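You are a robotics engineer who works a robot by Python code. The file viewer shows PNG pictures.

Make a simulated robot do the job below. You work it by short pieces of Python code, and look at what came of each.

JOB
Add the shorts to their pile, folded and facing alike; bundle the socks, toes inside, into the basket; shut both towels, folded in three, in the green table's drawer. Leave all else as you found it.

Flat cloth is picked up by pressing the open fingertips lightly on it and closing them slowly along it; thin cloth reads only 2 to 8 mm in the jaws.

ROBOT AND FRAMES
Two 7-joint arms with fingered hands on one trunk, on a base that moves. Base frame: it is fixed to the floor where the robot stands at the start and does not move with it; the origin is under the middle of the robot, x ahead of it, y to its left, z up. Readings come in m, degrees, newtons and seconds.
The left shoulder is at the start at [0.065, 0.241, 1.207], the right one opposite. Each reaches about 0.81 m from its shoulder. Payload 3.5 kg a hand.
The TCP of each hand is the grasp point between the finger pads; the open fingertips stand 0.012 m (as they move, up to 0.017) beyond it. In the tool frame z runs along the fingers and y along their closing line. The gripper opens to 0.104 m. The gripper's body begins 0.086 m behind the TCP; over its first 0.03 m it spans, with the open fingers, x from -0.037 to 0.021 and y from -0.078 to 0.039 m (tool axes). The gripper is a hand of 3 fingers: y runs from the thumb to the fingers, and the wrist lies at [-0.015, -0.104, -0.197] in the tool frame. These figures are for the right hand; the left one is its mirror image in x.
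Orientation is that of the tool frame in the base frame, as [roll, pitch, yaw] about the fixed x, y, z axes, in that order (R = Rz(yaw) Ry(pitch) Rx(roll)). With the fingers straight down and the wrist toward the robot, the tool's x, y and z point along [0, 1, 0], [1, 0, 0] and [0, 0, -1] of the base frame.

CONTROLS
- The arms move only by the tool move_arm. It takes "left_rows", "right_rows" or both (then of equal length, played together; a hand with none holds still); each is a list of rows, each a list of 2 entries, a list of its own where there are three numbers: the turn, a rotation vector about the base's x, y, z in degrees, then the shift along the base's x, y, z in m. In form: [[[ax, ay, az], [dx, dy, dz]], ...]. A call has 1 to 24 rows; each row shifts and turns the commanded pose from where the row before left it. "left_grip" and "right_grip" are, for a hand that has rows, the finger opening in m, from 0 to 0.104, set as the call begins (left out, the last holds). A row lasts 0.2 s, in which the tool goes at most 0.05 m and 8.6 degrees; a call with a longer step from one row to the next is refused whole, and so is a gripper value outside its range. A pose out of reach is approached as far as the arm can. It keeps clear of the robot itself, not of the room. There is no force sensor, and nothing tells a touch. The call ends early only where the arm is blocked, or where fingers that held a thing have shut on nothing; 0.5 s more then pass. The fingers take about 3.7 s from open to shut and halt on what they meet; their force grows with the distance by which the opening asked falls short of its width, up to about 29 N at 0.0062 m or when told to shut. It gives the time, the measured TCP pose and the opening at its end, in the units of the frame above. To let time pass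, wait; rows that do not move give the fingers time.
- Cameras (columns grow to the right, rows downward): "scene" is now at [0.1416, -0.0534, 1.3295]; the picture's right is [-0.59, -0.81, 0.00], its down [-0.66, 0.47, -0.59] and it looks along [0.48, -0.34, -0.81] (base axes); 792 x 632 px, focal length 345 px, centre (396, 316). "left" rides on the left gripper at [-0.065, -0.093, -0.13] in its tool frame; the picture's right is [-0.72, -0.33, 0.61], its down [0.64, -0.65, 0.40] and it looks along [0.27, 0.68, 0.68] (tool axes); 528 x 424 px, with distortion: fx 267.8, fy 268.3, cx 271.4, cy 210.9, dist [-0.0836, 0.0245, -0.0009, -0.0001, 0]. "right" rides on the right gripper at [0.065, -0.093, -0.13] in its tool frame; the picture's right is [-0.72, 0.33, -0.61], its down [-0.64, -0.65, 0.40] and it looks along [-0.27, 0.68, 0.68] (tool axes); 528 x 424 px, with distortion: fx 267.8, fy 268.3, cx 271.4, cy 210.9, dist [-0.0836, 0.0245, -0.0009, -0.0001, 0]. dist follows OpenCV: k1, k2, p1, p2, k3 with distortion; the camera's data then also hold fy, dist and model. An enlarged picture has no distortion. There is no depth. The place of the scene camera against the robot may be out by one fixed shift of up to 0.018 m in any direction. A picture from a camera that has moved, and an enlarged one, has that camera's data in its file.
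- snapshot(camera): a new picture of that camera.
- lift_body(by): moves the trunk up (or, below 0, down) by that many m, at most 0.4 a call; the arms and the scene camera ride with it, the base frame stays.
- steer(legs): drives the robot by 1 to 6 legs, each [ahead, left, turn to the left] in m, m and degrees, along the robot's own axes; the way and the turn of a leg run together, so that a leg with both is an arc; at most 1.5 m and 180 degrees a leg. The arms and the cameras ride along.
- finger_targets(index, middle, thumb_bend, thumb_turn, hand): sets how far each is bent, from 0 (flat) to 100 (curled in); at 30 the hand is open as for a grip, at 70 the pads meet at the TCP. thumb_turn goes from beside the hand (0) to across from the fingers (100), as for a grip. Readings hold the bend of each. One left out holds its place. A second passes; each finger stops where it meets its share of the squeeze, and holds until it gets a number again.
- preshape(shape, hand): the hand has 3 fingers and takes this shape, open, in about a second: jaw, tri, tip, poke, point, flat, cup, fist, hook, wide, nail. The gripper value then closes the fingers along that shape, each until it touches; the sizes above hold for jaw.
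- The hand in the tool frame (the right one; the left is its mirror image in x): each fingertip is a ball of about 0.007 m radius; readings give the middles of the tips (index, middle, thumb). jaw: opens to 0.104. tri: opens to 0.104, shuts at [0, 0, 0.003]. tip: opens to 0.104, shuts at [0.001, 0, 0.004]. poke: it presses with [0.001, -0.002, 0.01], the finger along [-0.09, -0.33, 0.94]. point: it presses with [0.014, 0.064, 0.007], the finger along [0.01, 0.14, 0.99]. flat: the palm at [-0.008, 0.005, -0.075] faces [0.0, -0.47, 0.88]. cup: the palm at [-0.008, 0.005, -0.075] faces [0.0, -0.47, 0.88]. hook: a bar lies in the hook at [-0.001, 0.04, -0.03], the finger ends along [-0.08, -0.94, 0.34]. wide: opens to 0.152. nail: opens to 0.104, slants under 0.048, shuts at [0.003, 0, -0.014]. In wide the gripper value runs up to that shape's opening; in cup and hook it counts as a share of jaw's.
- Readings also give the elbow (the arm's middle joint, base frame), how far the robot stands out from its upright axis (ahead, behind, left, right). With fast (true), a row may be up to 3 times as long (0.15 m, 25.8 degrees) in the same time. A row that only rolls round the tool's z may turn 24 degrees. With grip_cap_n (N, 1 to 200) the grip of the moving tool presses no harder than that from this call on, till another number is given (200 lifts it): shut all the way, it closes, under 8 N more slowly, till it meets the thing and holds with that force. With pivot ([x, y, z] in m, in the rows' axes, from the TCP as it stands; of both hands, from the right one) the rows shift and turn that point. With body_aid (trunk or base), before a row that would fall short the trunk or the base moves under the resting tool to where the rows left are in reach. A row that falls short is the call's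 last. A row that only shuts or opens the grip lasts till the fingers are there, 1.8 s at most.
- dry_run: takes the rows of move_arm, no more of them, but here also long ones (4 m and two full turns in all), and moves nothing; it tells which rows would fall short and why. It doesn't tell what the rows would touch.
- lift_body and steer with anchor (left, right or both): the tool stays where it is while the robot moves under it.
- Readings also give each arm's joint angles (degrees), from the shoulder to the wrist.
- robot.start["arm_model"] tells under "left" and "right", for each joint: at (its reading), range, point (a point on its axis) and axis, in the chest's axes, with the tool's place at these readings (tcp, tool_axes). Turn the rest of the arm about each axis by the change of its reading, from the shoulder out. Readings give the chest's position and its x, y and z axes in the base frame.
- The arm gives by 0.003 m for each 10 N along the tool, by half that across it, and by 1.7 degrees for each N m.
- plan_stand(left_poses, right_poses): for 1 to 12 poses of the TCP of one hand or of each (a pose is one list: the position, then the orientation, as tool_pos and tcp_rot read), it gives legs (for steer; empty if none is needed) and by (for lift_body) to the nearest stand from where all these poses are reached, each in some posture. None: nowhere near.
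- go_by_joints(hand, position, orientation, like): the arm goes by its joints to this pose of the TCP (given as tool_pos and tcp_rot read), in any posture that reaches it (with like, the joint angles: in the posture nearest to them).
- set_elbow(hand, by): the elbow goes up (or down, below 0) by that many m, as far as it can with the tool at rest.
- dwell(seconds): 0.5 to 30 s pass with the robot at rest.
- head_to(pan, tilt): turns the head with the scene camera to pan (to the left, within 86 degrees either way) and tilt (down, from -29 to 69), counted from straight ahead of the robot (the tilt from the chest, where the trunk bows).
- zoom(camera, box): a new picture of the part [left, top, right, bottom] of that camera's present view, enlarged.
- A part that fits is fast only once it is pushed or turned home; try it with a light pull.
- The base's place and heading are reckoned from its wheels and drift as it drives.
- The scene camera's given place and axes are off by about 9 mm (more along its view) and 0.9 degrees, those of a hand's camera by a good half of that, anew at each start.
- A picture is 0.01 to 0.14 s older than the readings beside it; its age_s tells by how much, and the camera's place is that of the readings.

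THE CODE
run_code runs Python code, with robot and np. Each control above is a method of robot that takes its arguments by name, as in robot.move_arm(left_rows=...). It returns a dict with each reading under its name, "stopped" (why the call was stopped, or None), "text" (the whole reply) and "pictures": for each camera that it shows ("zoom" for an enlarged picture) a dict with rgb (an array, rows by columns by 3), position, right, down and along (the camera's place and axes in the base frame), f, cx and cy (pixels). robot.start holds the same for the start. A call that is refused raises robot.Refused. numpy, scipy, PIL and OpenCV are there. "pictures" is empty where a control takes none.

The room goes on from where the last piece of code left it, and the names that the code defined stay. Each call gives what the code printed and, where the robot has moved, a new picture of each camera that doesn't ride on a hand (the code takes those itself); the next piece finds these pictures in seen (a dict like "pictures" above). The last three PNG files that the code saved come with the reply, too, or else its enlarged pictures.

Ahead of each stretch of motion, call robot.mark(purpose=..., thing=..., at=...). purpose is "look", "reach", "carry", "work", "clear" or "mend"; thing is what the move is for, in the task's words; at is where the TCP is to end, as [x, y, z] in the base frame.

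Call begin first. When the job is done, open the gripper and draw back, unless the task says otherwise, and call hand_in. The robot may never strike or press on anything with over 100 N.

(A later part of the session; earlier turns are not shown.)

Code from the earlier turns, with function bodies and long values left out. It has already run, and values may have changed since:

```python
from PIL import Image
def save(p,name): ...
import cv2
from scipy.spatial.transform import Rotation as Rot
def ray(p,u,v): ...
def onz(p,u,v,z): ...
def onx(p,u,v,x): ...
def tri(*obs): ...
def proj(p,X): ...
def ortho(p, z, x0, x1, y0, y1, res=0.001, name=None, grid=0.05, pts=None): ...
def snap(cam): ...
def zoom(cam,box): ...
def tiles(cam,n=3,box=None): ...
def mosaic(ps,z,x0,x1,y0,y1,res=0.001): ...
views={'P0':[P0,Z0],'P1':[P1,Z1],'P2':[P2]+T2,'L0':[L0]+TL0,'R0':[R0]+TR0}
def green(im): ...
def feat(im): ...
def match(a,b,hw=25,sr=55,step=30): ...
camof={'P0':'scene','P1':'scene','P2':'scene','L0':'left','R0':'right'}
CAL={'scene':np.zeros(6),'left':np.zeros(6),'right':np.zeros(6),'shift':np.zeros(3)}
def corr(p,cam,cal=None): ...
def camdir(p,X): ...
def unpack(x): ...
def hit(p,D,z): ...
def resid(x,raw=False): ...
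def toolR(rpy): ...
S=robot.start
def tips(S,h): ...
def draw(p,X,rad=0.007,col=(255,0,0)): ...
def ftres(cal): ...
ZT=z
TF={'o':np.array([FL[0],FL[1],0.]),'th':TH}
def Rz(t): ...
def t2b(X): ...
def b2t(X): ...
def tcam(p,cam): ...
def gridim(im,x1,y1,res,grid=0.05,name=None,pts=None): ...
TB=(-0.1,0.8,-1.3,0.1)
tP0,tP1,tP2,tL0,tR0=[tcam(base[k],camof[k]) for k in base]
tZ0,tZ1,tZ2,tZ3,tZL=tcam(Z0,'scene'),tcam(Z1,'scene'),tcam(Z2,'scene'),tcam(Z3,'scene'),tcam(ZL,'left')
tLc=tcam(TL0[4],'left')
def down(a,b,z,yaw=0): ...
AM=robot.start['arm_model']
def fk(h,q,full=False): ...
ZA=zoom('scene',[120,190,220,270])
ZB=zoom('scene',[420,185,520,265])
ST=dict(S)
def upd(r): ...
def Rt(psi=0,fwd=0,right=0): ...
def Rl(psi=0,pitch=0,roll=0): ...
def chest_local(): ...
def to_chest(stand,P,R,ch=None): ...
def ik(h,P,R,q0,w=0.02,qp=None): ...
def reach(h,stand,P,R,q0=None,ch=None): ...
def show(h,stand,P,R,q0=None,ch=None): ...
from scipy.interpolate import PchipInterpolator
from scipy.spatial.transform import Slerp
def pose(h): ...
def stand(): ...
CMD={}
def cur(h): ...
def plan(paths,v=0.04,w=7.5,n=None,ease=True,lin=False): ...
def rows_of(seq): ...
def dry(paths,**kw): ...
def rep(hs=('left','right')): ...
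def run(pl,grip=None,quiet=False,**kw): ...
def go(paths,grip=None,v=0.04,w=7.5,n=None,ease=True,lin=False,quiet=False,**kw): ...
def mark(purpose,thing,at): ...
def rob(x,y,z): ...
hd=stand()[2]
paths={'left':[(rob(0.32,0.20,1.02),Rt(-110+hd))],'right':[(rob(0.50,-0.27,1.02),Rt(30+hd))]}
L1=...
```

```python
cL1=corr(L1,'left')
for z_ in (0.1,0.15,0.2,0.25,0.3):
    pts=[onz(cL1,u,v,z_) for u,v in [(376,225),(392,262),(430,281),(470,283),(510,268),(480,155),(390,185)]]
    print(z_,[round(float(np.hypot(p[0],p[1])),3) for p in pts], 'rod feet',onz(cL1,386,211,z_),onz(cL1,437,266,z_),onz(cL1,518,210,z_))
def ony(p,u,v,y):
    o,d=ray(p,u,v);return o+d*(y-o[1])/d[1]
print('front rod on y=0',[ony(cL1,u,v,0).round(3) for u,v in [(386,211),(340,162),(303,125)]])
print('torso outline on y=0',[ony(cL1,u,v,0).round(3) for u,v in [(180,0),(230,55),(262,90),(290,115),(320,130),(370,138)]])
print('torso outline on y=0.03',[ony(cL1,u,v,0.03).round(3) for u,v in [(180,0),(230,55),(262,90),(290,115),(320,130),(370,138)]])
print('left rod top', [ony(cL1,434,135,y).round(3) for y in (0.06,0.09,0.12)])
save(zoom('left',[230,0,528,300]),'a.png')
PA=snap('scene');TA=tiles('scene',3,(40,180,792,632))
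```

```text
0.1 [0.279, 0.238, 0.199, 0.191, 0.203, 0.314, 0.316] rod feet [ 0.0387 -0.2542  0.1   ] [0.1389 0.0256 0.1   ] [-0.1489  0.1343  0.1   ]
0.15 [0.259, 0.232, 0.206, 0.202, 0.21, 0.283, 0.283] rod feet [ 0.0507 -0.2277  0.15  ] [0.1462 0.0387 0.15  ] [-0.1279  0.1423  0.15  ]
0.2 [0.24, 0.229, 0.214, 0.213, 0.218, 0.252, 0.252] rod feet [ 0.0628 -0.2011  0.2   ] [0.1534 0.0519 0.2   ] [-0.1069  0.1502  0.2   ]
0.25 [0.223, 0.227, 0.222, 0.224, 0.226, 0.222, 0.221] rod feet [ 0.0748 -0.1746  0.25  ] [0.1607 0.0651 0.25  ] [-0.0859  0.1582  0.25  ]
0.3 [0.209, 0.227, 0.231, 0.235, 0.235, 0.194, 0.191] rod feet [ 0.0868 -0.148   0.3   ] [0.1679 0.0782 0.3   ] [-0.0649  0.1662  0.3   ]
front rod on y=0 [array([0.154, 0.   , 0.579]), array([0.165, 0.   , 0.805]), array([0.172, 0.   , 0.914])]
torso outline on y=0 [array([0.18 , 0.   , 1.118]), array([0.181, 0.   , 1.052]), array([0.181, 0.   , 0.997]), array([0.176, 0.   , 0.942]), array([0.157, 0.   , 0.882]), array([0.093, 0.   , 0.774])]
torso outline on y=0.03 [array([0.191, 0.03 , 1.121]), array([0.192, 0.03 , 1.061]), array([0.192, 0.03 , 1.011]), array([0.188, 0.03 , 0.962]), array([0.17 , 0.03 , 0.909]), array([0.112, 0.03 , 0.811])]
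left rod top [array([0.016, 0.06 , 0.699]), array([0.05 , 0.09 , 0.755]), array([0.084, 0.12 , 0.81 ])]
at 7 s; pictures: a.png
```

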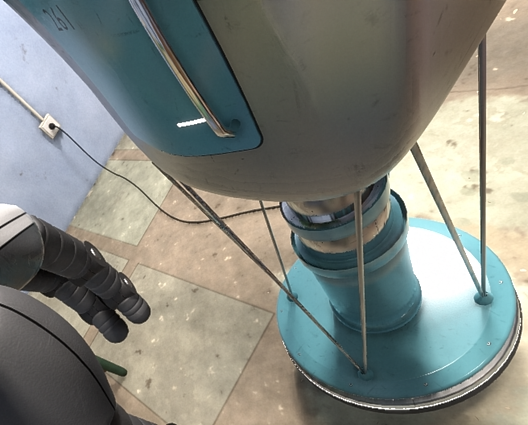

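```python
for st0,st1 in [((-0.215,-0.15,15),(-0.215,-0.58,15)),((-0.215,-0.12,10),(-0.215,-0.60,10)),((-0.215,-0.2,15),(-0.215,-0.64,10))]:
    print(st0)
    ql=show('left',st0,[0.12,-0.04,0.815],Rt(-90))
    qr=show('right',st0,[0.46,-0.13,0.815],Rt(60))
    for f,t_ in ((0.25,15),):
        show('left',st0,[0.12,-0.04-0.08,0.93],Rt(-90,0,t_),ql);show('right',st0,[0.46,-0.13-0.02,0.90],Rt(60,0,t_*0.6),qr)
    ql=show('left',st1,[0.12,-0.59,0.83],Rt(-90,0,45),ql)
    qr=show('right',st1,[0.46,-0.51,0.83],Rt(60,0,25),qr)
    show('right',st1,[0.46,-0.51,0.83],Rt(30,0,40),qr)
```

```text
(-0.215, -0.15, 15)
  left [ 0.12 -0.04  0.82] q [ 49.  28. -68. 104.  73. -67. -43.] err 0.000 0.0 elb [ 0.24  0.36 -0.17] wr [ 0.37  0.11 -0.15] ext 0.402
  right [ 0.46 -0.13  0.82] q [ 59.   9. -26.  42.  50. -60. -42.] err 0.000 0.0 elb [ 0.29 -0.28 -0.13] wr [ 0.57 -0.24 -0.13] ext 0.562
  left [ 0.12 -0.12  0.93] q [ 64.   6. -69. 107.  67. -92. -16.] err 0.000 0.0 elb [ 0.3   0.24 -0.12] wr [ 0.32 -0.02 -0.02] ext 0.393
  right [ 0.46 -0.15  0.9 ] q [ 56.  17. -20.  60.  56. -70. -37.] err 0.000 0.0 elb [ 0.28 -0.32 -0.14] wr [ 0.55 -0.29 -0.06] ext 0.532
  left [ 0.12 -0.59  0.83] q [  53.  -21.  -78.   71.   38. -106.  -23.] err 0.000 0.0 elb [ 0.24  0.11 -0.16] wr [ 0.29 -0.17 -0.13] ext 0.506
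  right [ 0.46 -0.51  0.83] q [ 57.   3.  -1.  31.  62. -57. -66.] err 0.000 0.0 elb [ 0.29 -0.26 -0.14] wr [ 0.57 -0.27 -0.17] ext 0.574
  right [ 0.46 -0.51  0.83] q [ 43.   3.  -2.  51.  61. -44. -29.] err 0.000 0.0 elb [ 0.25 -0.26 -0.2 ] wr [ 0.53 -0.26 -0.21] ext 0.548
(-0.215, -0.12, 10)
  left [ 0.12 -0.04  0.82] q [ 49.  31. -70. 108.  70. -63. -36.] err 0.000 0.0 elb [ 0.23  0.37 -0.17] wr [ 0.35  0.12 -0.16] ext 0.387
  right [ 0.46 -0.13  0.82] q [ 64.   3. -22.  30.  48. -59. -51.] err 0.000 0.0 elb [ 0.3  -0.25 -0.11] wr [ 0.58 -0.22 -0.13] ext 0.575
  left [ 0.12 -0.12  0.93] q [ 64.   6. -69. 108.  65. -92. -10.] err 0.000 0.0 elb [ 0.3   0.25 -0.12] wr [ 0.31 -0.01 -0.02] ext 0.388
  right [ 0.46 -0.15  0.9 ] q [ 60.  11. -16.  51.  54. -72. -44.] err 0.000 0.0 elb [ 0.29 -0.29 -0.13] wr [ 0.56 -0.27 -0.06] ext 0.548
  left [ 0.12 -0.59  0.83] q [  54.  -11.  -78.   82.   42. -108.  -17.] err 0.000 0.0 elb [ 0.26  0.16 -0.16] wr [ 0.31 -0.12 -0.13] ext 0.477
  right [ 0.46 -0.51  0.83] q [ 71.  -5.  -1.   4.  66. -48. -79.] err 0.015 0.7 elb [ 0.31 -0.21 -0.07] wr [ 0.57 -0.19 -0.17] ext 0.582
  right [ 0.46 -0.51  0.83] q [  24.  146.   72.    3.  150. -114. -171.] err 1.148 162.6 elb [-0.08 -0.39  0.25] wr [-0.17 -0.55  0.45] ext 0.581
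(-0.215, -0.2, 15)
  left [ 0.12 -0.04  0.82] q [ 47.  35. -64. 105.  78. -68. -51.] err 0.000 0.0 elb [ 0.22  0.39 -0.17] wr [ 0.38  0.16 -0.15] ext 0.400
  right [ 0.46 -0.13  0.82] q [ 64.   1. -23.  29.  44. -55. -44.] err 0.000 0.0 elb [ 0.3  -0.23 -0.11] wr [ 0.58 -0.19 -0.13] ext 0.576
  left [ 0.12 -0.12  0.93] q [ 63.  14. -66. 112.  70. -92. -19.] err 0.000 0.0 elb [ 0.29  0.29 -0.12] wr [ 0.33  0.03 -0.02] ext 0.374
  right [ 0.46 -0.15  0.9 ] q [ 59.   9. -19.  54.  50. -68. -36.] err 0.000 0.0 elb [ 0.29 -0.28 -0.13] wr [ 0.56 -0.24 -0.06] ext 0.542
  left [ 0.12 -0.59  0.83] q [  54.   -3.  -77.   90.   44. -109.  -17.] err 0.000 0.0 elb [ 0.27  0.19 -0.17] wr [ 0.31 -0.08 -0.13] ext 0.452
  right [ 0.46 -0.51  0.83] q [ 72.  -9.  -7.   3.  71. -43. -77.] err 0.027 1.2 elb [ 0.31 -0.19 -0.07] wr [ 0.57 -0.14 -0.17] ext 0.581
  right [ 0.46 -0.51  0.83] q [ 68.  -9.  22.   4.  58. -32. -62.] err 0.000 0.0 elb [ 0.31 -0.2  -0.09] wr [ 0.56 -0.15 -0.2 ] ext 0.582
at 7 s; pictures: none, as the robot has not moved
```

```python
def drive(a,b,hdg,**kw):
    s_=stand();d=Rz(np.radians(s_[2])).T@np.array([a-s_[0],b-s_[1],0]);th=np.radians(hdg-s_[2])
    V=np.eye(2) if abs(th)<1e-4 else np.array([[np.sin(th),-(1-np.cos(th))],[1-np.cos(th),np.sin(th)]])/th
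    l=np.linalg.solve(V,d[:2]);r=upd(robot.steer(legs=[[float(l[0]),float(l[1]),float(np.degrees(th))]],**kw));CMD.clear()
    print('drive',l.round(3),r['stopped'],'stand',stand(),'t',ST['time']);return r
def head(pan,tilt): return upd(robot.head_to(pan=float(pan),tilt=float(tilt)))
mark('reach','shorts',[0.34,-0.28,1.02])
head(-18,48)
r=drive(-0.21,-0.15,15)
print(r['text'])
```

```text
drive [0.286 0.209] None stand [-0.2063 -0.1483 14.7   ] t 10.9
time: 10.9
left_tool_pos: [0.4713, 0.5593, 1.0201]
left_tcp_rot: [179.9, 0.2, 0.8]
left_grip_width: 0.0605
left_shape: jaw
left_bend: [47.0, 47.0, 46.0, 100.0]
left_fingertips: [[-0.0061, 0.0379, 0.0041], [0.0103, 0.0373, 0.0035], [-0.0005, -0.0376, 0.0033]]
left_joint angles: [80.7, 68.0, -69.1, 127.6, 118.0, -75.2, -53.5]
left_elbow: [0.249, 0.809, 1.179]
right_tool_pos: [0.8069, 0.1859, 1.0206]
right_tcp_rot: [-179.8, 0.0, 140.8]
right_grip_width: 0.0588
right_shape: jaw
right_bend: [47.0, 47.0, 48.0, 100.0]
right_fingertips: [[0.0059, 0.0359, 0.0043], [-0.0106, 0.037, 0.0042], [0.0005, -0.039, 0.0033]]
right_joint angles: [48.8, 52.7, -24.2, 114.5, 65.7, -84.9, 9.3]
right_elbow: [0.613, -0.105, 1.082]
trunk travel left (down, up): [-0.304, 0.45]
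robot x, y, heading: [0.2421, 0.2574, 21.2]
stands out: [0.57, 0.24, 0.58, 0.55]
chest position: [0.2874, 0.2772, 1.2103]
chest axes: [[0.926, 0.3566, -0.1241], [-0.3595, 0.9332, -0.0003], [0.1158, 0.0449, 0.9923]]
head pan, tilt: [-18.0, 48.0]
at 11 s; pictures: scene
```

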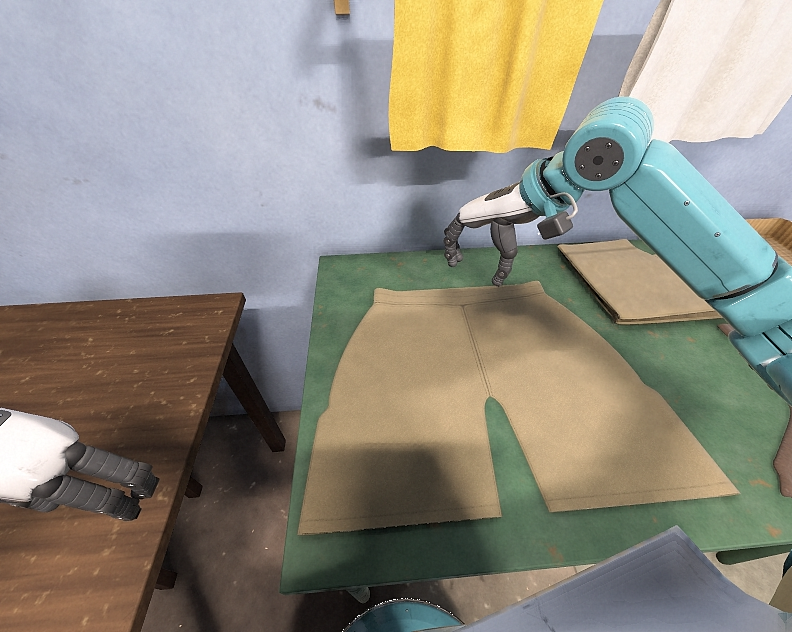

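```python
def tpic(p,cam):
    q=corr(p,cam)
    if cam=='scene':
        q['position']=q['position']-CAL['shift']+Rz(np.radians(ST['robot x, y, heading'][2]))@CAL['shift']
    R=Rz(TF['th']);q['position']=b2t(q['position'])
    for k in('right','down','along'): q[k]=q[k]@R
    return q
REFS={k:mosaic([tcam(p,camof[k]) for p in views[k]],ZT,*TB) for k in('P0','P1')}
REFS['PA']=mosaic([tcam(p,'scene') for p in [PA]+TA],ZT,*TB)
def gmask(im):
    f=im.astype(float);g=((f[...,1]>f[...,0]*1.12)&(f[...,1]>f[...,2]*1.10)).astype(np.uint8)
    g=cv2.morphologyEx(g,cv2.MORPH_CLOSE,np.ones((21,21)));g[:105]=0;g[797:]=0;g[:,:103]=0;g[:,1340:]=0
    return g
RF={k:(feat(v),gmask(v)) for k,v in REFS.items()}
def matches(im,hw=18,sr=35,step=14,thr=0.72):
    f=feat(im);g=gmask(im);out=[];H,W=f.shape
    for r_ in range(hw+sr,H-hw-sr,step):
        for c in range(hw+sr,W-hw-sr,step):
            if g[r_-hw-6:r_+hw+7,c-hw-6:c+hw+7].min()==0: continue
            t=f[r_-hw:r_+hw+1,c-hw:c+hw+1];best=None
            for k,(rf,rg) in RF.items():
                if rg[r_,c]==0: continue
                m=cv2.matchTemplate(rf[r_-hw-sr:r_+hw+sr+1,c-hw-sr:c+hw+sr+1],t,cv2.TM_CCOEFF_NORMED);_,mx,_,l=cv2.minMaxLoc(m)
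                if mx>thr and 0<l[0]<2*sr and 0<l[1]<2*sr and (best is None or mx>best[0]):
                    sx=(m[l[1],l[0]-1]-m[l[1],l[0]+1])/(2*(m[l[1],l[0]-1]-2*mx+m[l[1],l[0]+1]));sy=(m[l[1]-1,l[0]]-m[l[1]+1,l[0]])/(2*(m[l[1]-1,l[0]]-2*mx+m[l[1]+1,l[0]]))
                    best=(mx,r_+l[1]+sy-sr,c+l[0]+sx-sr)
            if best: out.append([TB[1]-r_*1e-3,TB[3]-c*1e-3,TB[1]-best[1]*1e-3,TB[3]-best[2]*1e-3])
    return np.array(out)
def register(ps,cam='scene',apply=True):
    im=mosaic([tpic(p,cam) for p in ps],ZT,*TB);m=matches(im)
    if len(m)<12: print('few matches',len(m));return
    Mx,inl=cv2.estimateAffinePartial2D(m[:,:2]*1000,m[:,2:]*1000,method=cv2.RANSAC,ransacReprojThreshold=2.0);inl=inl.ravel()>0
    A,B=m[inl,:2],m[inl,2:];sc=np.hypot(Mx[0,0],Mx[1,0]);dth=np.arctan2(Mx[1,0],Mx[0,0])
    t=B.mean(0)-Rz(dth)[:2,:2]@A.mean(0)
    print('reg n %d/%d scale %.4f dth %.2f shift at centre %s mm centre %s'%(inl.sum(),len(m),sc,np.degrees(dth),((B-A).mean(0)*1000).round(1),A.mean(0).round(2)))
    if apply:
        th=TF['th']-dth;TF['o']=TF['o']-Rz(th)@np.r_[t,0];TF['th']=th
        for h in list(CMD): CMD[h]=(Rz(dth)@CMD[h][0]+np.r_[t,0],Rz(dth)@CMD[h][1])
    return m[inl]
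def look(box=(-0.05,0.75,-1.25,0.05),z=None,res=0.001,name='map.png',n=2,reg=False,pts=None):
    p=snap('scene');q=tpic(p,'scene');z=ZT if z is None else z
    uv=proj(q,np.array([[a,b,z] for a in np.linspace(box[0],box[1],5) for b in np.linspace(box[2],box[3],5)]));uv=uv[uv[:,0]>-9000]
    bx=(max(0,uv[:,0].min()),max(0,uv[:,1].min()),min(792,uv[:,0].max()),min(632,uv[:,1].max()))
    ps=[p]+tiles('scene',n,bx)
    if reg: register(ps)
    gridim(mosaic([tpic(x,'scene') for x in ps],z,*box,res),box[1],box[3],res,name=name,pts=pts)
    return ps
PB=look((-0.05,0.75,-0.95,0.05),reg=True,n=3)
register(PB,apply=False);print(stand())
tB=tpic(PB[0],'scene')
tA=tcam(PA,'scene') # older frame, within mm
print('yellow BL',tri((tB,391,150),(tP2,197,326)),'yellow BR',tri((tB,553,148),(tP2,313,318)))
```

```text
reg n 437/459 scale 1.0004 dth -0.46 shift at centre [-7.5 -6.6] mm centre [ 0.45 -0.46]
reg n 459/478 scale 1.0003 dth -0.00 shift at centre [0. 0.] mm centre [ 0.44 -0.46]
[-0.2111 -0.1496 14.2388]
yellow BL (array([ 0.4909, -0.175 ,  1.14  ]), array([0.0006, 0.0006])) yellow BR (array([ 0.4727, -0.4224,  1.1405]), array([0., 0.]))
at 11 s; pictures: map.png
```

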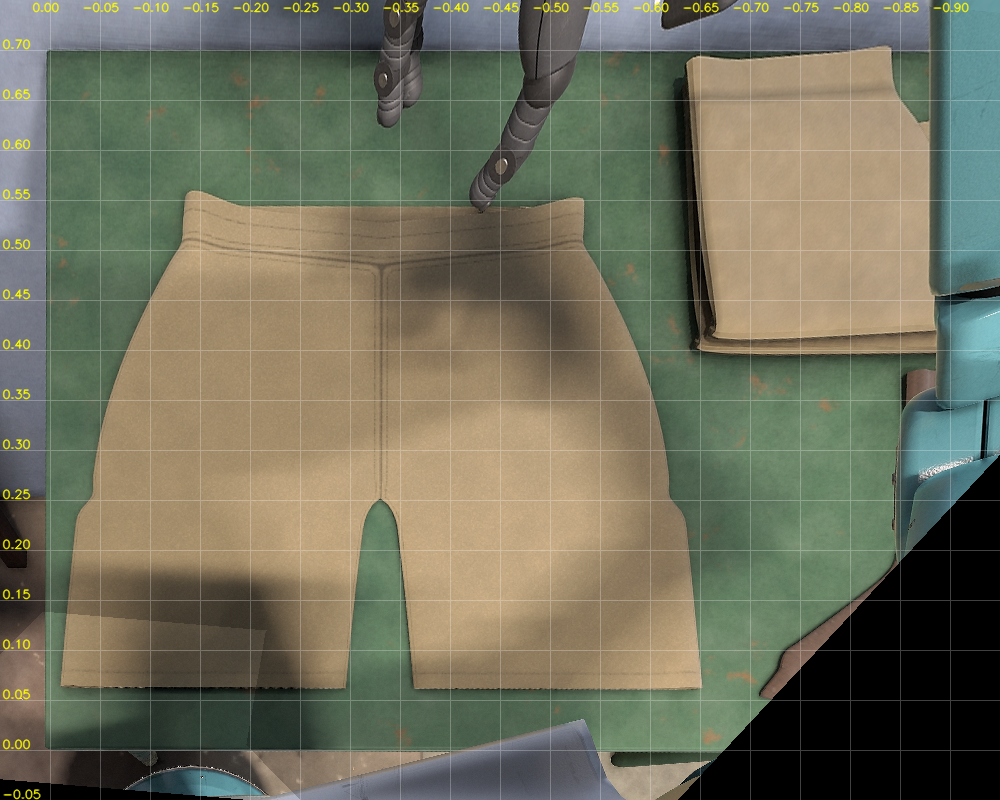

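```python
H0=np.array([0.12,-0.056,ZT]);W0=np.array([0.467,-0.158,ZT]);UP=np.array([0,0,1.])
RH=Rt(-90);RW=Rt(60)
pl_,_=pose('left');pr_,_=pose('right')
paths={'left':[(H0+[-0.02,0.03,0.12],Rt(-92)),(H0+0.04*UP,RH)],'right':[(W0+[-0.02,-0.02,0.11],Rt(55)),(W0+0.04*UP,RW)]}
if dry(paths):
    mark('reach','shorts',H0+0.012*UP)
    go(paths,grip={'left':0.05,'right':0.05})
    L2=snap('left');R2=snap('right');save(L2,'a.png');save(R2,'b.png')
    print(ST['left_fingertips'],ST['right_fingertips'],ST['chest position'])
```

```text
dry 9 rows: every row is in reach
left t=13.7 P [ 0.12   -0.0558  0.839 ] w 0.0497 bend [51.0, 51.0, 51.0, 100.0] q [ 66  31 -87 109  79 -54 -33] err [-0.   0.2  0.1] 0.2
right t=13.7 P [ 0.4667 -0.1593  0.8385] w 0.0490 bend [51.0, 51.0, 51.0, 100.0] q [ 61  18 -39  49  62 -60 -37] err [-0.3 -1.3 -0.4] 0.2
[[-0.0066, 0.0323, 0.004], [0.0117, 0.0323, 0.0036], [0.0003, -0.0332, 0.0036]] [[0.0061, 0.0317, 0.0046], [-0.0115, 0.0317, 0.0039], [0.0007, -0.0329, 0.0035]] [0.2874, 0.2771, 1.2105]
at 14 s; pictures: scene, a.png, b.png
```

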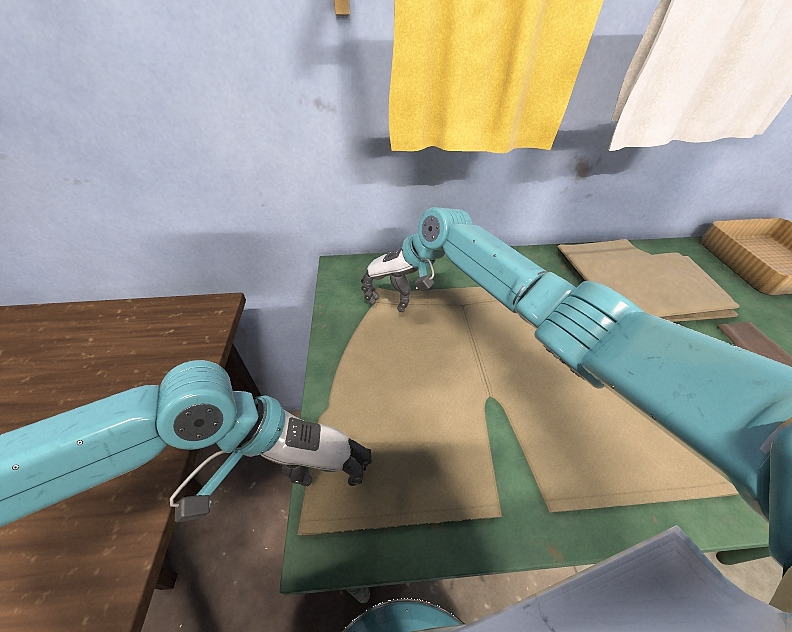

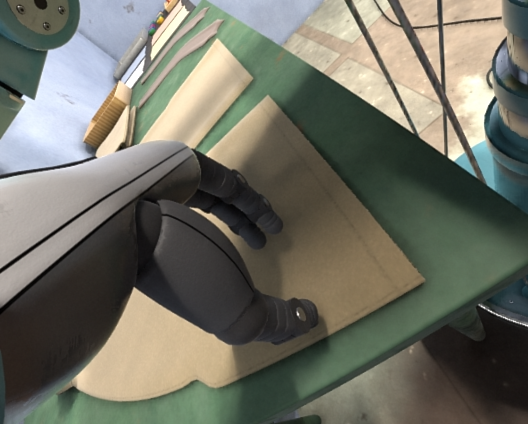

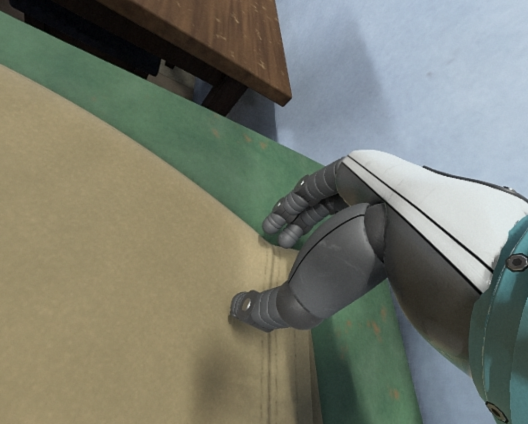

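```python
TL2=[L2]+tiles('left',2);TR2=[R2]+tiles('right',2)
register(TL2,'left',apply=False);register(TR2,'right',apply=False)
def ttips(h):
    P,R=pose(h);return P+np.array(ST[h+'_fingertips'])@R.T
a=gridim(mosaic([tpic(p,'left') for p in TL2],ZT+0.004,-0.03,0.27,-0.25,0.05,0.0005),0.27,0.05,0.0005,pts=ttips('left'))
b=gridim(mosaic([tpic(p,'right') for p in TR2],ZT+0.004,0.35,0.65,-0.3,0.0,0.0005),0.65,0.0,0.0005,pts=ttips('right'))
Image.fromarray(np.hstack([a[:600,:600],b[:600,:600]])).save('a.png')
print(ttips('left'),ttips('right'))
```

```text
reg n 200/245 scale 0.9936 dth -0.03 shift at centre [1.3 4.3] mm centre [ 0.25 -0.8 ]
reg n 37/39 scale 1.0025 dth 0.18 shift at centre [ 3.  -2.9] mm centre [ 0.56 -0.14]
[[ 0.1134 -0.0881  0.8351]
 [ 0.1317 -0.0881  0.8355]
 [ 0.1203 -0.0226  0.8353]] [[ 0.4773 -0.1288  0.8339]
 [ 0.4925 -0.1376  0.8346]
 [ 0.4495 -0.1874  0.835 ]]
at 14 s; pictures: a.png
```

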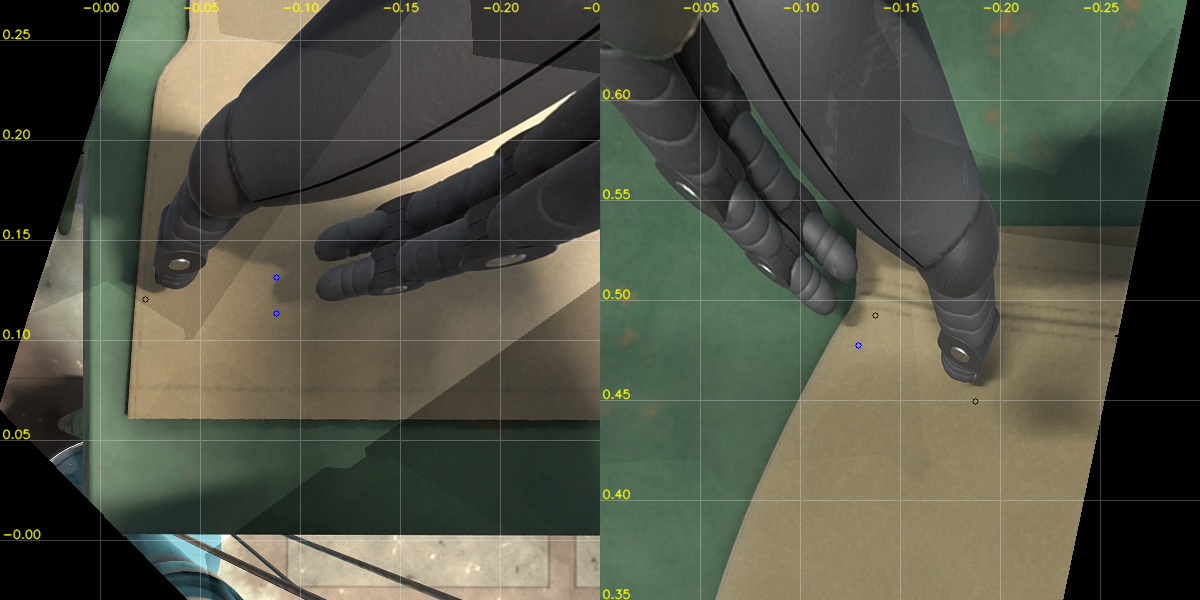

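```python
W0=W0+[0.001,0.005,0]
go({'left':[(H0+0.016*UP,RH)],'right':[(W0+0.016*UP,RW)]},v=0.012)
print(ST['left_fingertips'],ST['right_fingertips'])
go({'left':[(H0+0.012*UP,RH)],'right':[(W0+0.012*UP,RW)]},n=1)
print(ST['left_fingertips'],ST['right_fingertips'])
def handpics(name='a.png'):
    a=zoom('left',[150,130,450,371]);b=zoom('right',[80,130,380,371])
    Image.fromarray(np.hstack([a['rgb'][:420],b['rgb'][:420]]).astype(np.uint8)).save(name)
handpics()
```

```text
left t=14.9 P [ 0.1199 -0.0562  0.815 ] w 0.0493 bend [51.0, 51.0, 51.0, 100.0] q [ 63  30 -88 106  78 -52 -35] err [-0.1 -0.2  0.1] 0.2
right t=14.9 P [ 0.4679 -0.154   0.8149] w 0.0490 bend [51.0, 51.0, 51.0, 100.0] q [ 61  15 -39  42  62 -56 -41] err [-0.1 -1.   0. ] 0.2
[[-0.0066, 0.0323, 0.004], [0.0117, 0.0323, 0.0036], [0.0003, -0.0332, 0.0036]] [[0.0061, 0.0317, 0.0046], [-0.0115, 0.0317, 0.0039], [0.0007, -0.0329, 0.0035]]
left t=15.5 P [ 0.1198 -0.0565  0.8132] w 0.0497 bend [51.0, 52.0, 51.0, 100.0] q [ 63  30 -88 106  78 -51 -36] err [-0.2 -0.5  2.3] 0.4
right t=15.5 P [ 0.4683 -0.1537  0.8133] w 0.0493 bend [51.0, 52.0, 51.0, 100.0] q [ 61  15 -39  41  62 -56 -42] err [ 0.3 -0.7  2.4] 0.2
[[-0.0066, 0.0323, 0.004], [0.0103, 0.0307, 0.0036], [0.0003, -0.0332, 0.0036]] [[0.0061, 0.0317, 0.0046], [-0.0114, 0.0309, 0.0033], [0.0007, -0.0329, 0.0035]]
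at 16 s; pictures: scene, a.png
```

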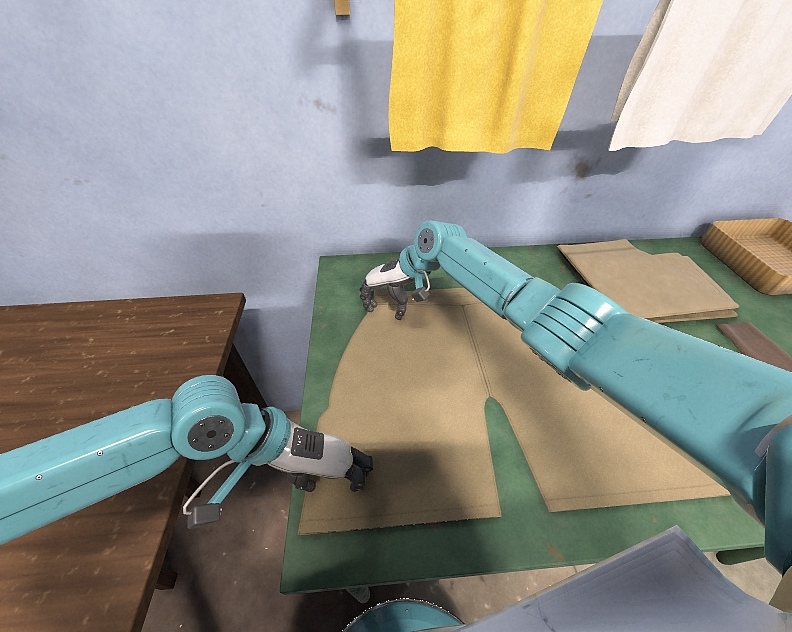

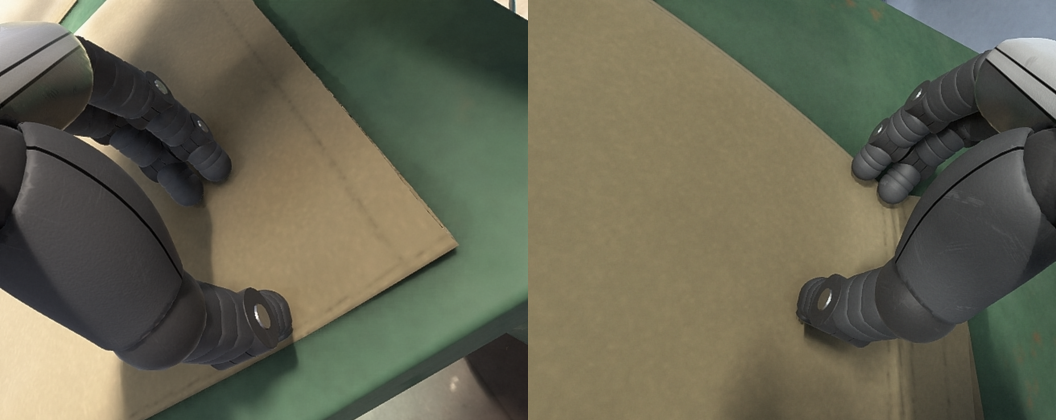

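```python
def hold(hs,n,grip=None,**kw): return run({h:[cur(h)]*(n+1) for h in hs},grip,**kw)
hold(['left','right'],10,{'left':0,'right':0})
print(ST['left_fingertips'],ST['right_fingertips'])
handpics()
```

```text
left t=20.3 P [ 0.1202 -0.0564  0.8133] w 0.0007 bend [71.0, 71.0, 70.0, 100.0] q [ 63  30 -88 106  78 -51 -36] err [ 0.2 -0.4  2.4] 0.4
right t=20.3 P [ 0.468  -0.1539  0.8138] w 0.0000 bend [71.0, 71.0, 65.0, 100.0] q [ 61  15 -39  41  62 -56 -42] err [ 0.  -0.9  2.9] 0.1
[[-0.0125, 0.0057, 0.0012], [0.0101, 0.0031, 0.0041], [-0.0028, -0.0061, 0.0025]] [[0.0064, -0.0016, 0.0038], [-0.0124, -0.0002, 0.0041], [0.0008, -0.0154, 0.0035]]
at 20 s; pictures: scene, a.png
```

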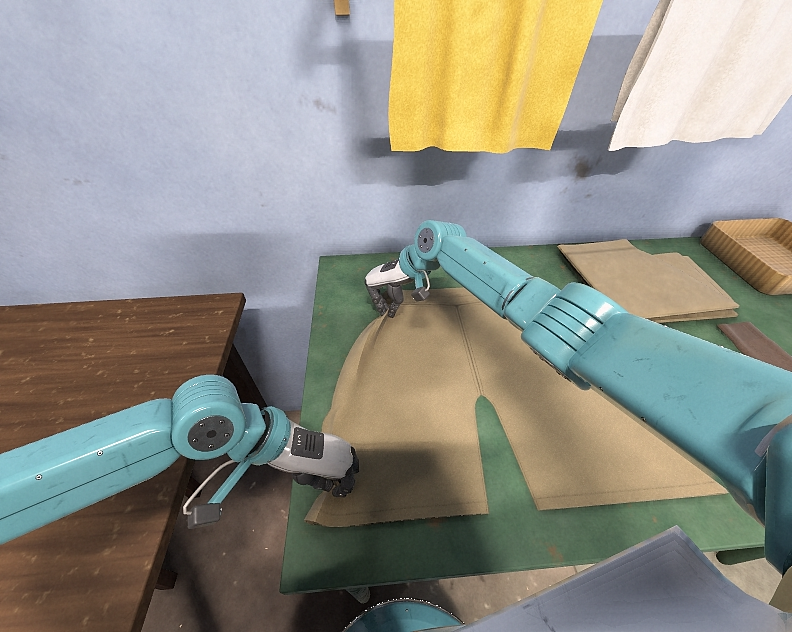

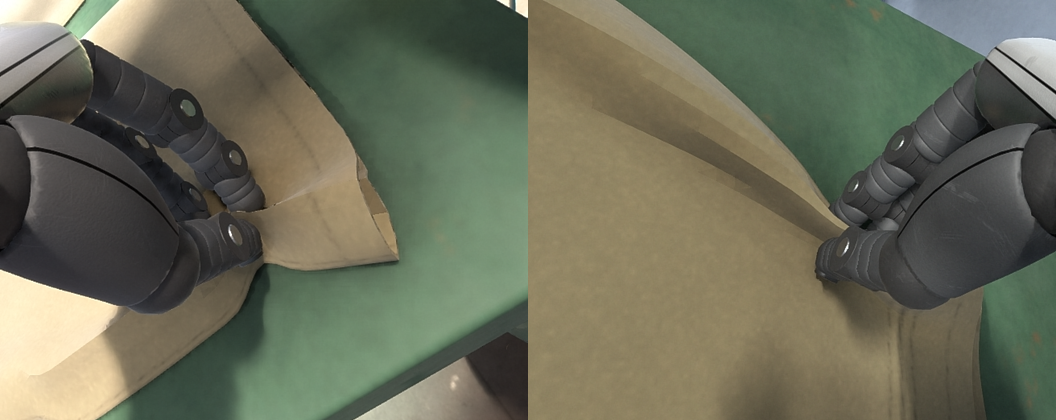

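```python
mark('work','shorts',[0.12,-0.10,0.92])
go({'left':[(H0+[0,-0.004,0.05],RH),([0.12,-0.10,ZT+0.135],Rt(-90,0,10))],'right':[(W0+[0,-0.002,0.04],RW),([0.467,-0.18,ZT+0.085],Rt(55,0,6))]},v=0.025)
save(snap('left'),'a.png');save(snap('right'),'b.png')
PS=look((-0.05,0.75,-0.95,0.05),n=2)
```

```text
left t=22.2 P [ 0.12   -0.1002  0.9339] w 0.0003 bend [71.0, 71.0, 70.0, 100.0] q [ 80  18 -84 113  80 -70 -11] err [-0.  -0.2  0. ] 0.2
right t=22.2 P [ 0.4666 -0.1804  0.884 ] w 0.0000 bend [71.0, 71.0, 65.0, 100.0] q [ 58  24 -34  62  63 -63 -28] err [-0.4 -0.4  0.1] 0.1
at 23 s; pictures: scene, a.png, b.png, map.png
```

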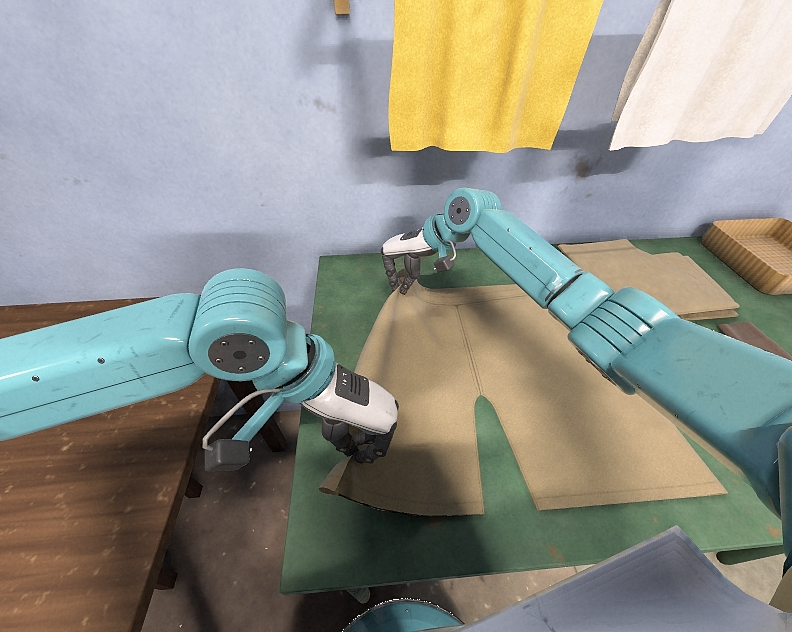

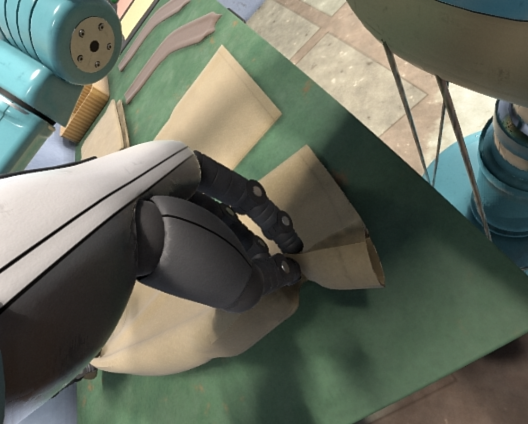

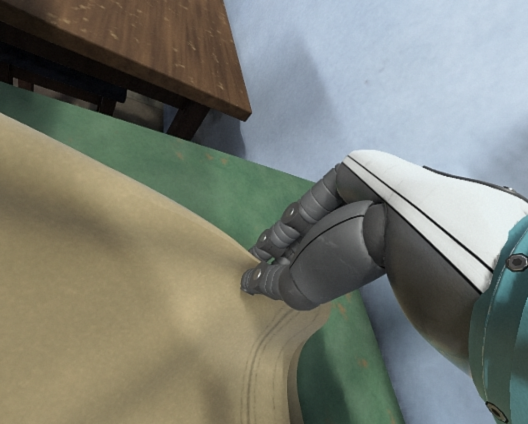

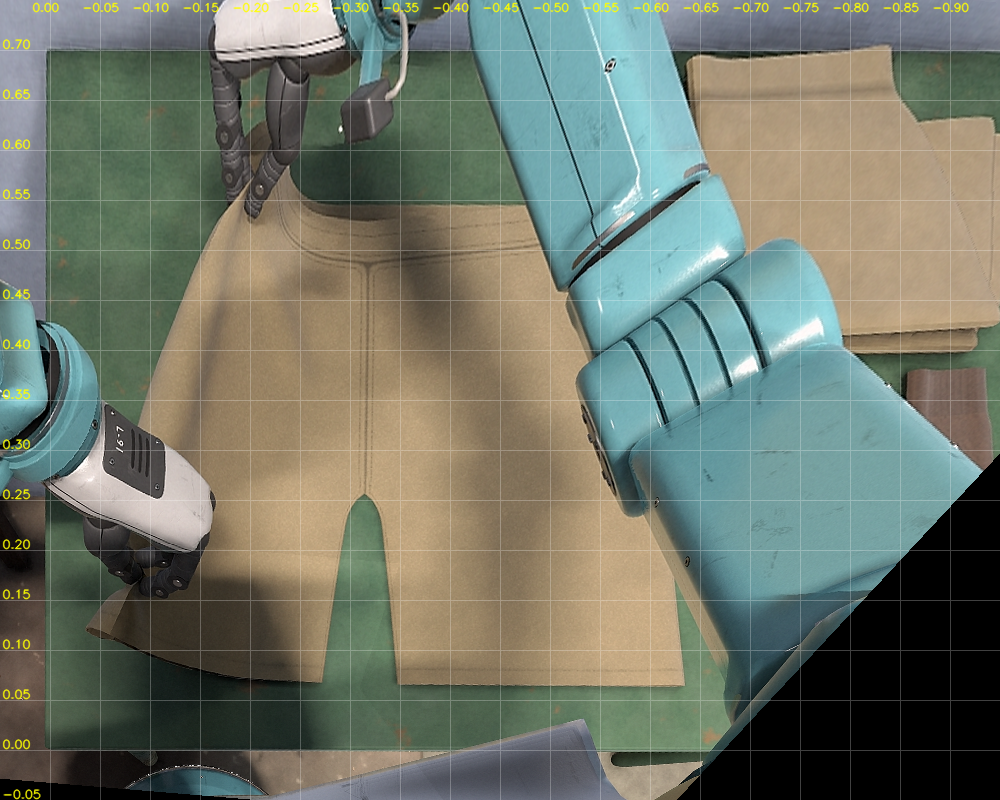

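```python
for st1 in [(-0.211,-0.50,14),(-0.211,-0.54,14),(-0.211,-0.58,14)]:
    print(st1)
    for t_,ps in ((30,-90),(45,-90),(45,-70)):
        show('left',st1,[0.125,-0.56,0.83],Rt(ps,0,t_))
    for t_,ps in ((25,55),(40,35),(45,20)):
        show('right',st1,[0.46,-0.47,0.83],Rt(ps,0,t_))
    show('right',st1,[0.465,-0.42,0.885],Rt(45,0,20))
```

```text
(-0.211, -0.5, 14)
  left [ 0.12 -0.56  0.83] q [ 58. -17. -81.  76.  50. -91. -17.] err 0.000 0.0 elb [ 0.26  0.12 -0.15] wr [ 0.29 -0.15 -0.12] ext 0.493
  left [ 0.12 -0.56  0.83] q [  58.  -22.  -84.   60.   45. -100.  -19.] err 0.066 6.6 elb [ 0.25  0.1  -0.14] wr [ 0.32 -0.17 -0.16] ext 0.532
  left [ 0.12 -0.56  0.83] q [  55.  -22.  -86.   69.   32. -102.    0.] err 0.045 4.4 elb [ 0.24  0.1  -0.15] wr [ 0.27 -0.18 -0.16] ext 0.512
  right [ 0.46 -0.47  0.83] q [ 51.   9. -11.  45.  68. -56. -54.] err 0.000 0.0 elb [ 0.27 -0.28 -0.17] wr [ 0.55 -0.29 -0.17] ext 0.559
  right [ 0.46 -0.47  0.83] q [ 42.   9.  -7.  52.  73. -47. -37.] err 0.000 0.0 elb [ 0.24 -0.29 -0.2 ] wr [ 0.52 -0.29 -0.21] ext 0.547
  right [ 0.46 -0.47  0.83] q [ 39.  12. -13.  58.  68. -39. -12.] err 0.000 0.0 elb [ 0.23 -0.3  -0.21] wr [ 0.51 -0.28 -0.21] ext 0.534
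  right [ 0.46 -0.42  0.88] q [ 55.  10. -26.  57.  53. -53. -18.] err 0.000 0.0 elb [ 0.28 -0.28 -0.15] wr [ 0.55 -0.21 -0.1 ] ext 0.537
(-0.211, -0.54, 14)
  left [ 0.12 -0.56  0.83] q [ 59.  -9. -82.  84.  53. -92. -16.] err 0.000 0.0 elb [ 0.27  0.16 -0.15] wr [ 0.3  -0.11 -0.12] ext 0.468
  left [ 0.12 -0.56  0.83] q [  59.  -20.  -84.   70.   47. -102.  -17.] err 0.000 0.0 elb [ 0.25  0.11 -0.14] wr [ 0.29 -0.17 -0.13] ext 0.508
  left [ 0.12 -0.56  0.83] q [  57.  -18.  -88.   79.   36. -103.    3.] err 0.000 0.0 elb [ 0.25  0.12 -0.15] wr [ 0.25 -0.16 -0.14] ext 0.485
  right [ 0.46 -0.47  0.83] q [ 54.   4. -11.  40.  65. -53. -54.] err 0.000 0.0 elb [ 0.28 -0.26 -0.16] wr [ 0.56 -0.25 -0.17] ext 0.565
  right [ 0.46 -0.47  0.83] q [ 45.   5.  -9.  48.  71. -43. -37.] err 0.000 0.0 elb [ 0.25 -0.26 -0.19] wr [ 0.53 -0.25 -0.21] ext 0.553
  right [ 0.46 -0.47  0.83] q [ 41.   8. -15.  55.  64. -36. -10.] err 0.000 0.0 elb [ 0.24 -0.27 -0.21] wr [ 0.52 -0.24 -0.21] ext 0.541
  right [ 0.46 -0.42  0.88] q [ 57.   4. -25.  51.  49. -51. -18.] err 0.000 0.0 elb [ 0.29 -0.25 -0.14] wr [ 0.56 -0.17 -0.1 ] ext 0.549
(-0.211, -0.58, 14)
  left [ 0.12 -0.56  0.83] q [ 60.  -2. -82.  92.  55. -92. -16.] err 0.000 0.0 elb [ 0.28  0.2  -0.15] wr [ 0.31 -0.07 -0.12] ext 0.446
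  left [ 0.12 -0.56  0.83] q [  60.  -12.  -85.   80.   50. -103.  -15.] err 0.000 0.0 elb [ 0.27  0.15 -0.14] wr [ 0.3  -0.13 -0.13] ext 0.482
  left [ 0.12 -0.56  0.83] q [  59.  -11.  -88.   88.   38. -104.    4.] err 0.000 0.0 elb [ 0.27  0.16 -0.15] wr [ 0.26 -0.12 -0.14] ext 0.458
  right [ 0.46 -0.47  0.83] q [ 58.  -1.  -8.  30.  62. -49. -57.] err 0.000 0.0 elb [ 0.29 -0.23 -0.14] wr [ 0.57 -0.21 -0.17] ext 0.575
  right [ 0.46 -0.47  0.83] q [ 48.   0.  -8.  42.  68. -40. -38.] err 0.000 0.0 elb [ 0.26 -0.24 -0.18] wr [ 0.54 -0.21 -0.21] ext 0.562
  right [ 0.46 -0.47  0.83] q [ 44.   3. -15.  50.  61. -33. -10.] err 0.000 0.0 elb [ 0.25 -0.25 -0.2 ] wr [ 0.53 -0.2  -0.21] ext 0.551
  right [ 0.46 -0.42  0.88] q [ 61.  -3. -23.  40.  45. -47. -20.] err 0.000 0.0 elb [ 0.3  -0.21 -0.12] wr [ 0.57 -0.14 -0.1 ] ext 0.564
at 23 s; pictures: none, as the robot has not moved
```

```python
mark('work','shorts',[0.12,-0.51,0.93])
s_=stand();drive(s_[0],s_[1]-0.23,s_[2]);rep()
save(snap('scene'),'a.png')
s_=stand();drive(s_[0],s_[1]-0.175,s_[2],anchor='right');rep()
PS=look((-0.05,0.75,-0.95,0.05),n=2,reg=True);rep()
Image.fromarray(np.hstack([snap('left')['rgb'],snap('right')['rgb']]).astype(np.uint8)).save('b.png')
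```

```text
drive [-0.057 -0.223] None stand [-0.2068 -0.3782 14.4388] t 24.6
left t=24.6 P [ 0.1186 -0.3311  0.9341] w 0.0003 bend [71.0, 71.0, 70.0, 100.0] q [ 80  18 -84 113  80 -70 -11]
right t=24.6 P [ 0.4655 -0.4106  0.8839] w 0.0000 bend [71.0, 71.0, 65.0, 100.0] q [ 58  24 -34  62  63 -63 -28]
drive [-0.044 -0.169] None stand [-0.2086 -0.554  14.2388] t 28.8
left t=28.8 P [ 0.1183 -0.5047  0.9338] w 0.0003 bend [71.0, 71.0, 70.0, 100.0] q [ 80  18 -84 113  80 -70 -11]
right t=28.8 P [ 0.4653 -0.4099  0.8837] w 0.0000 bend [71.0, 71.0, 65.0, 100.0] q [ 73  -3 -39  27  55 -51 -28]
reg n 211/248 scale 0.9997 dth 0.02 shift at centre [-0.3  5.7] mm centre [ 0.32 -0.63]
left t=28.8 P [ 0.118  -0.499   0.9338] w 0.0003 bend [71.0, 71.0, 70.0, 100.0] q [ 80  18 -84 113  80 -70 -11]
right t=28.8 P [ 0.4649 -0.4042  0.8837] w 0.0000 bend [71.0, 71.0, 65.0, 100.0] q [ 73  -3 -39  27  55 -51 -28]
at 29 s; pictures: scene, a.png, map.png, b.png
```

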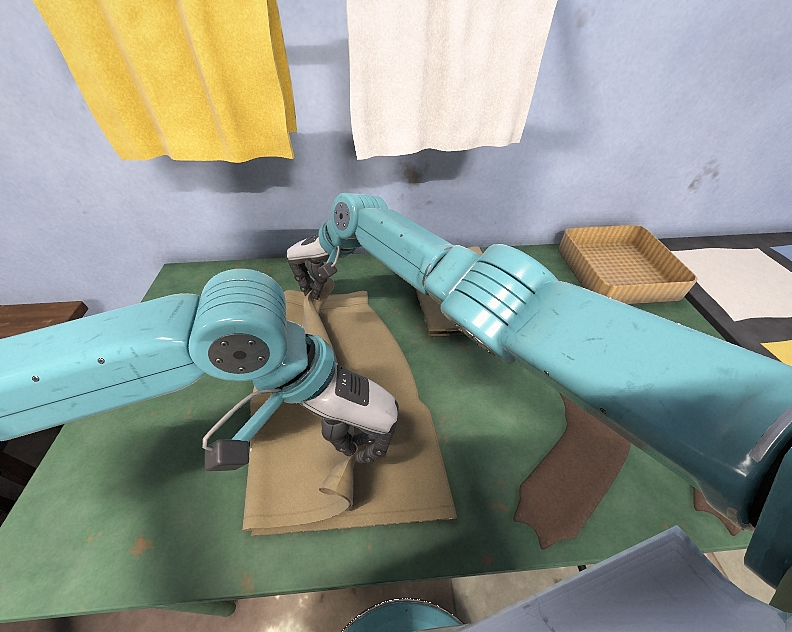

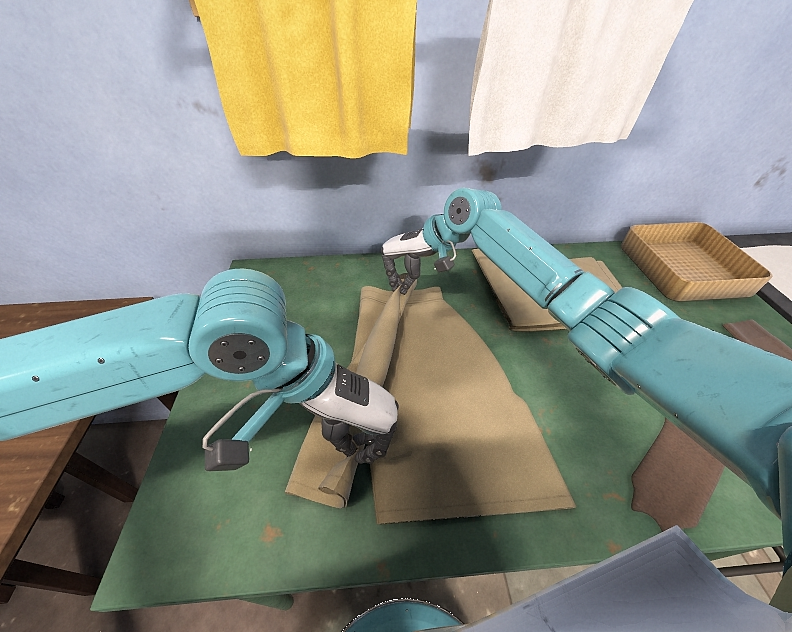

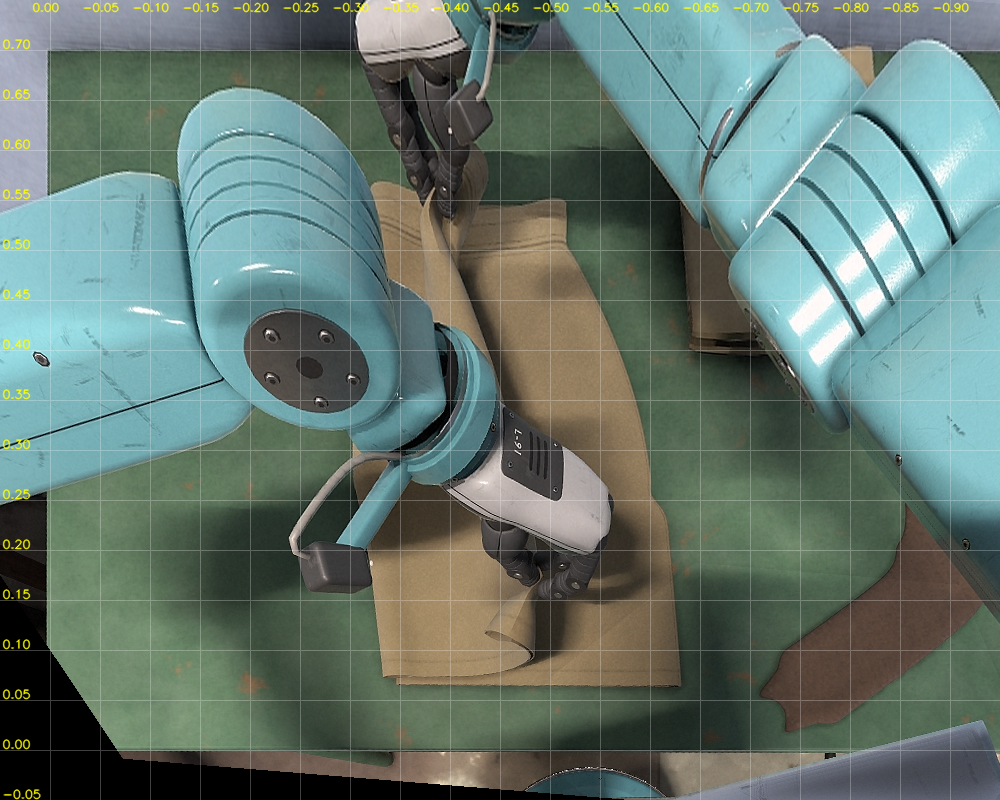

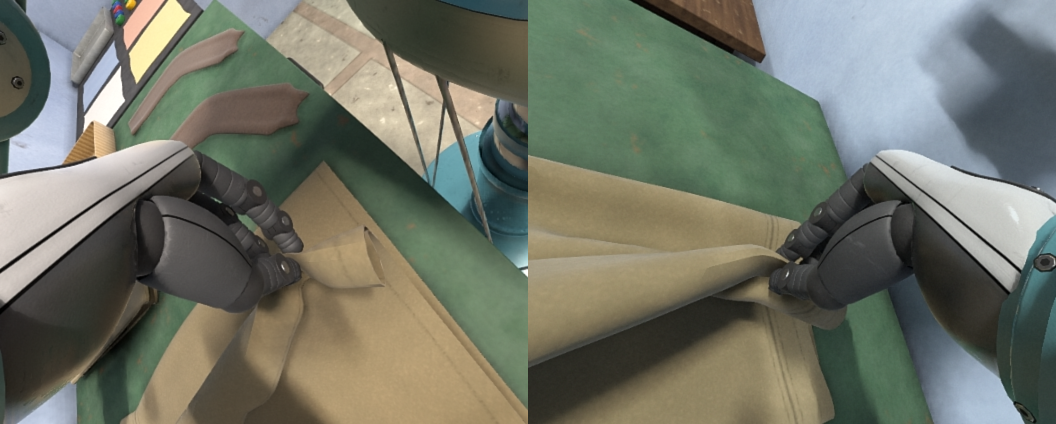

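```python
H1=np.array([0.125,-0.570,ZT+0.034]);W1=np.array([0.458,-0.466,ZT+0.034])
paths={'left':[([0.12,-0.545,ZT+0.09],Rt(-90,0,30)),(H1,Rt(-88,0,46))],'right':[([0.46,-0.445,ZT+0.065],Rt(56,0,18)),(W1,Rt(56,0,28))]}
if dry(paths):
    mark('work','shorts',H1)
    go(paths,v=0.02,w=6)
    PS=look((-0.05,0.75,-0.95,0.05),n=2)
    Image.fromarray(np.hstack([snap('left')['rgb'],snap('right')['rgb']]).astype(np.uint8)).save('b.png')
```

```text
dry 7 rows: left hand would fall short: row 7 (row 7: the arm would meet the other arm; short by 0.003 m and 1.0 degrees; the last pose is in reach with the trunk moved by 0.05 m; with body_aid the robot looks for a place from which the rows are in reach)
at 29 s; pictures: scene
```

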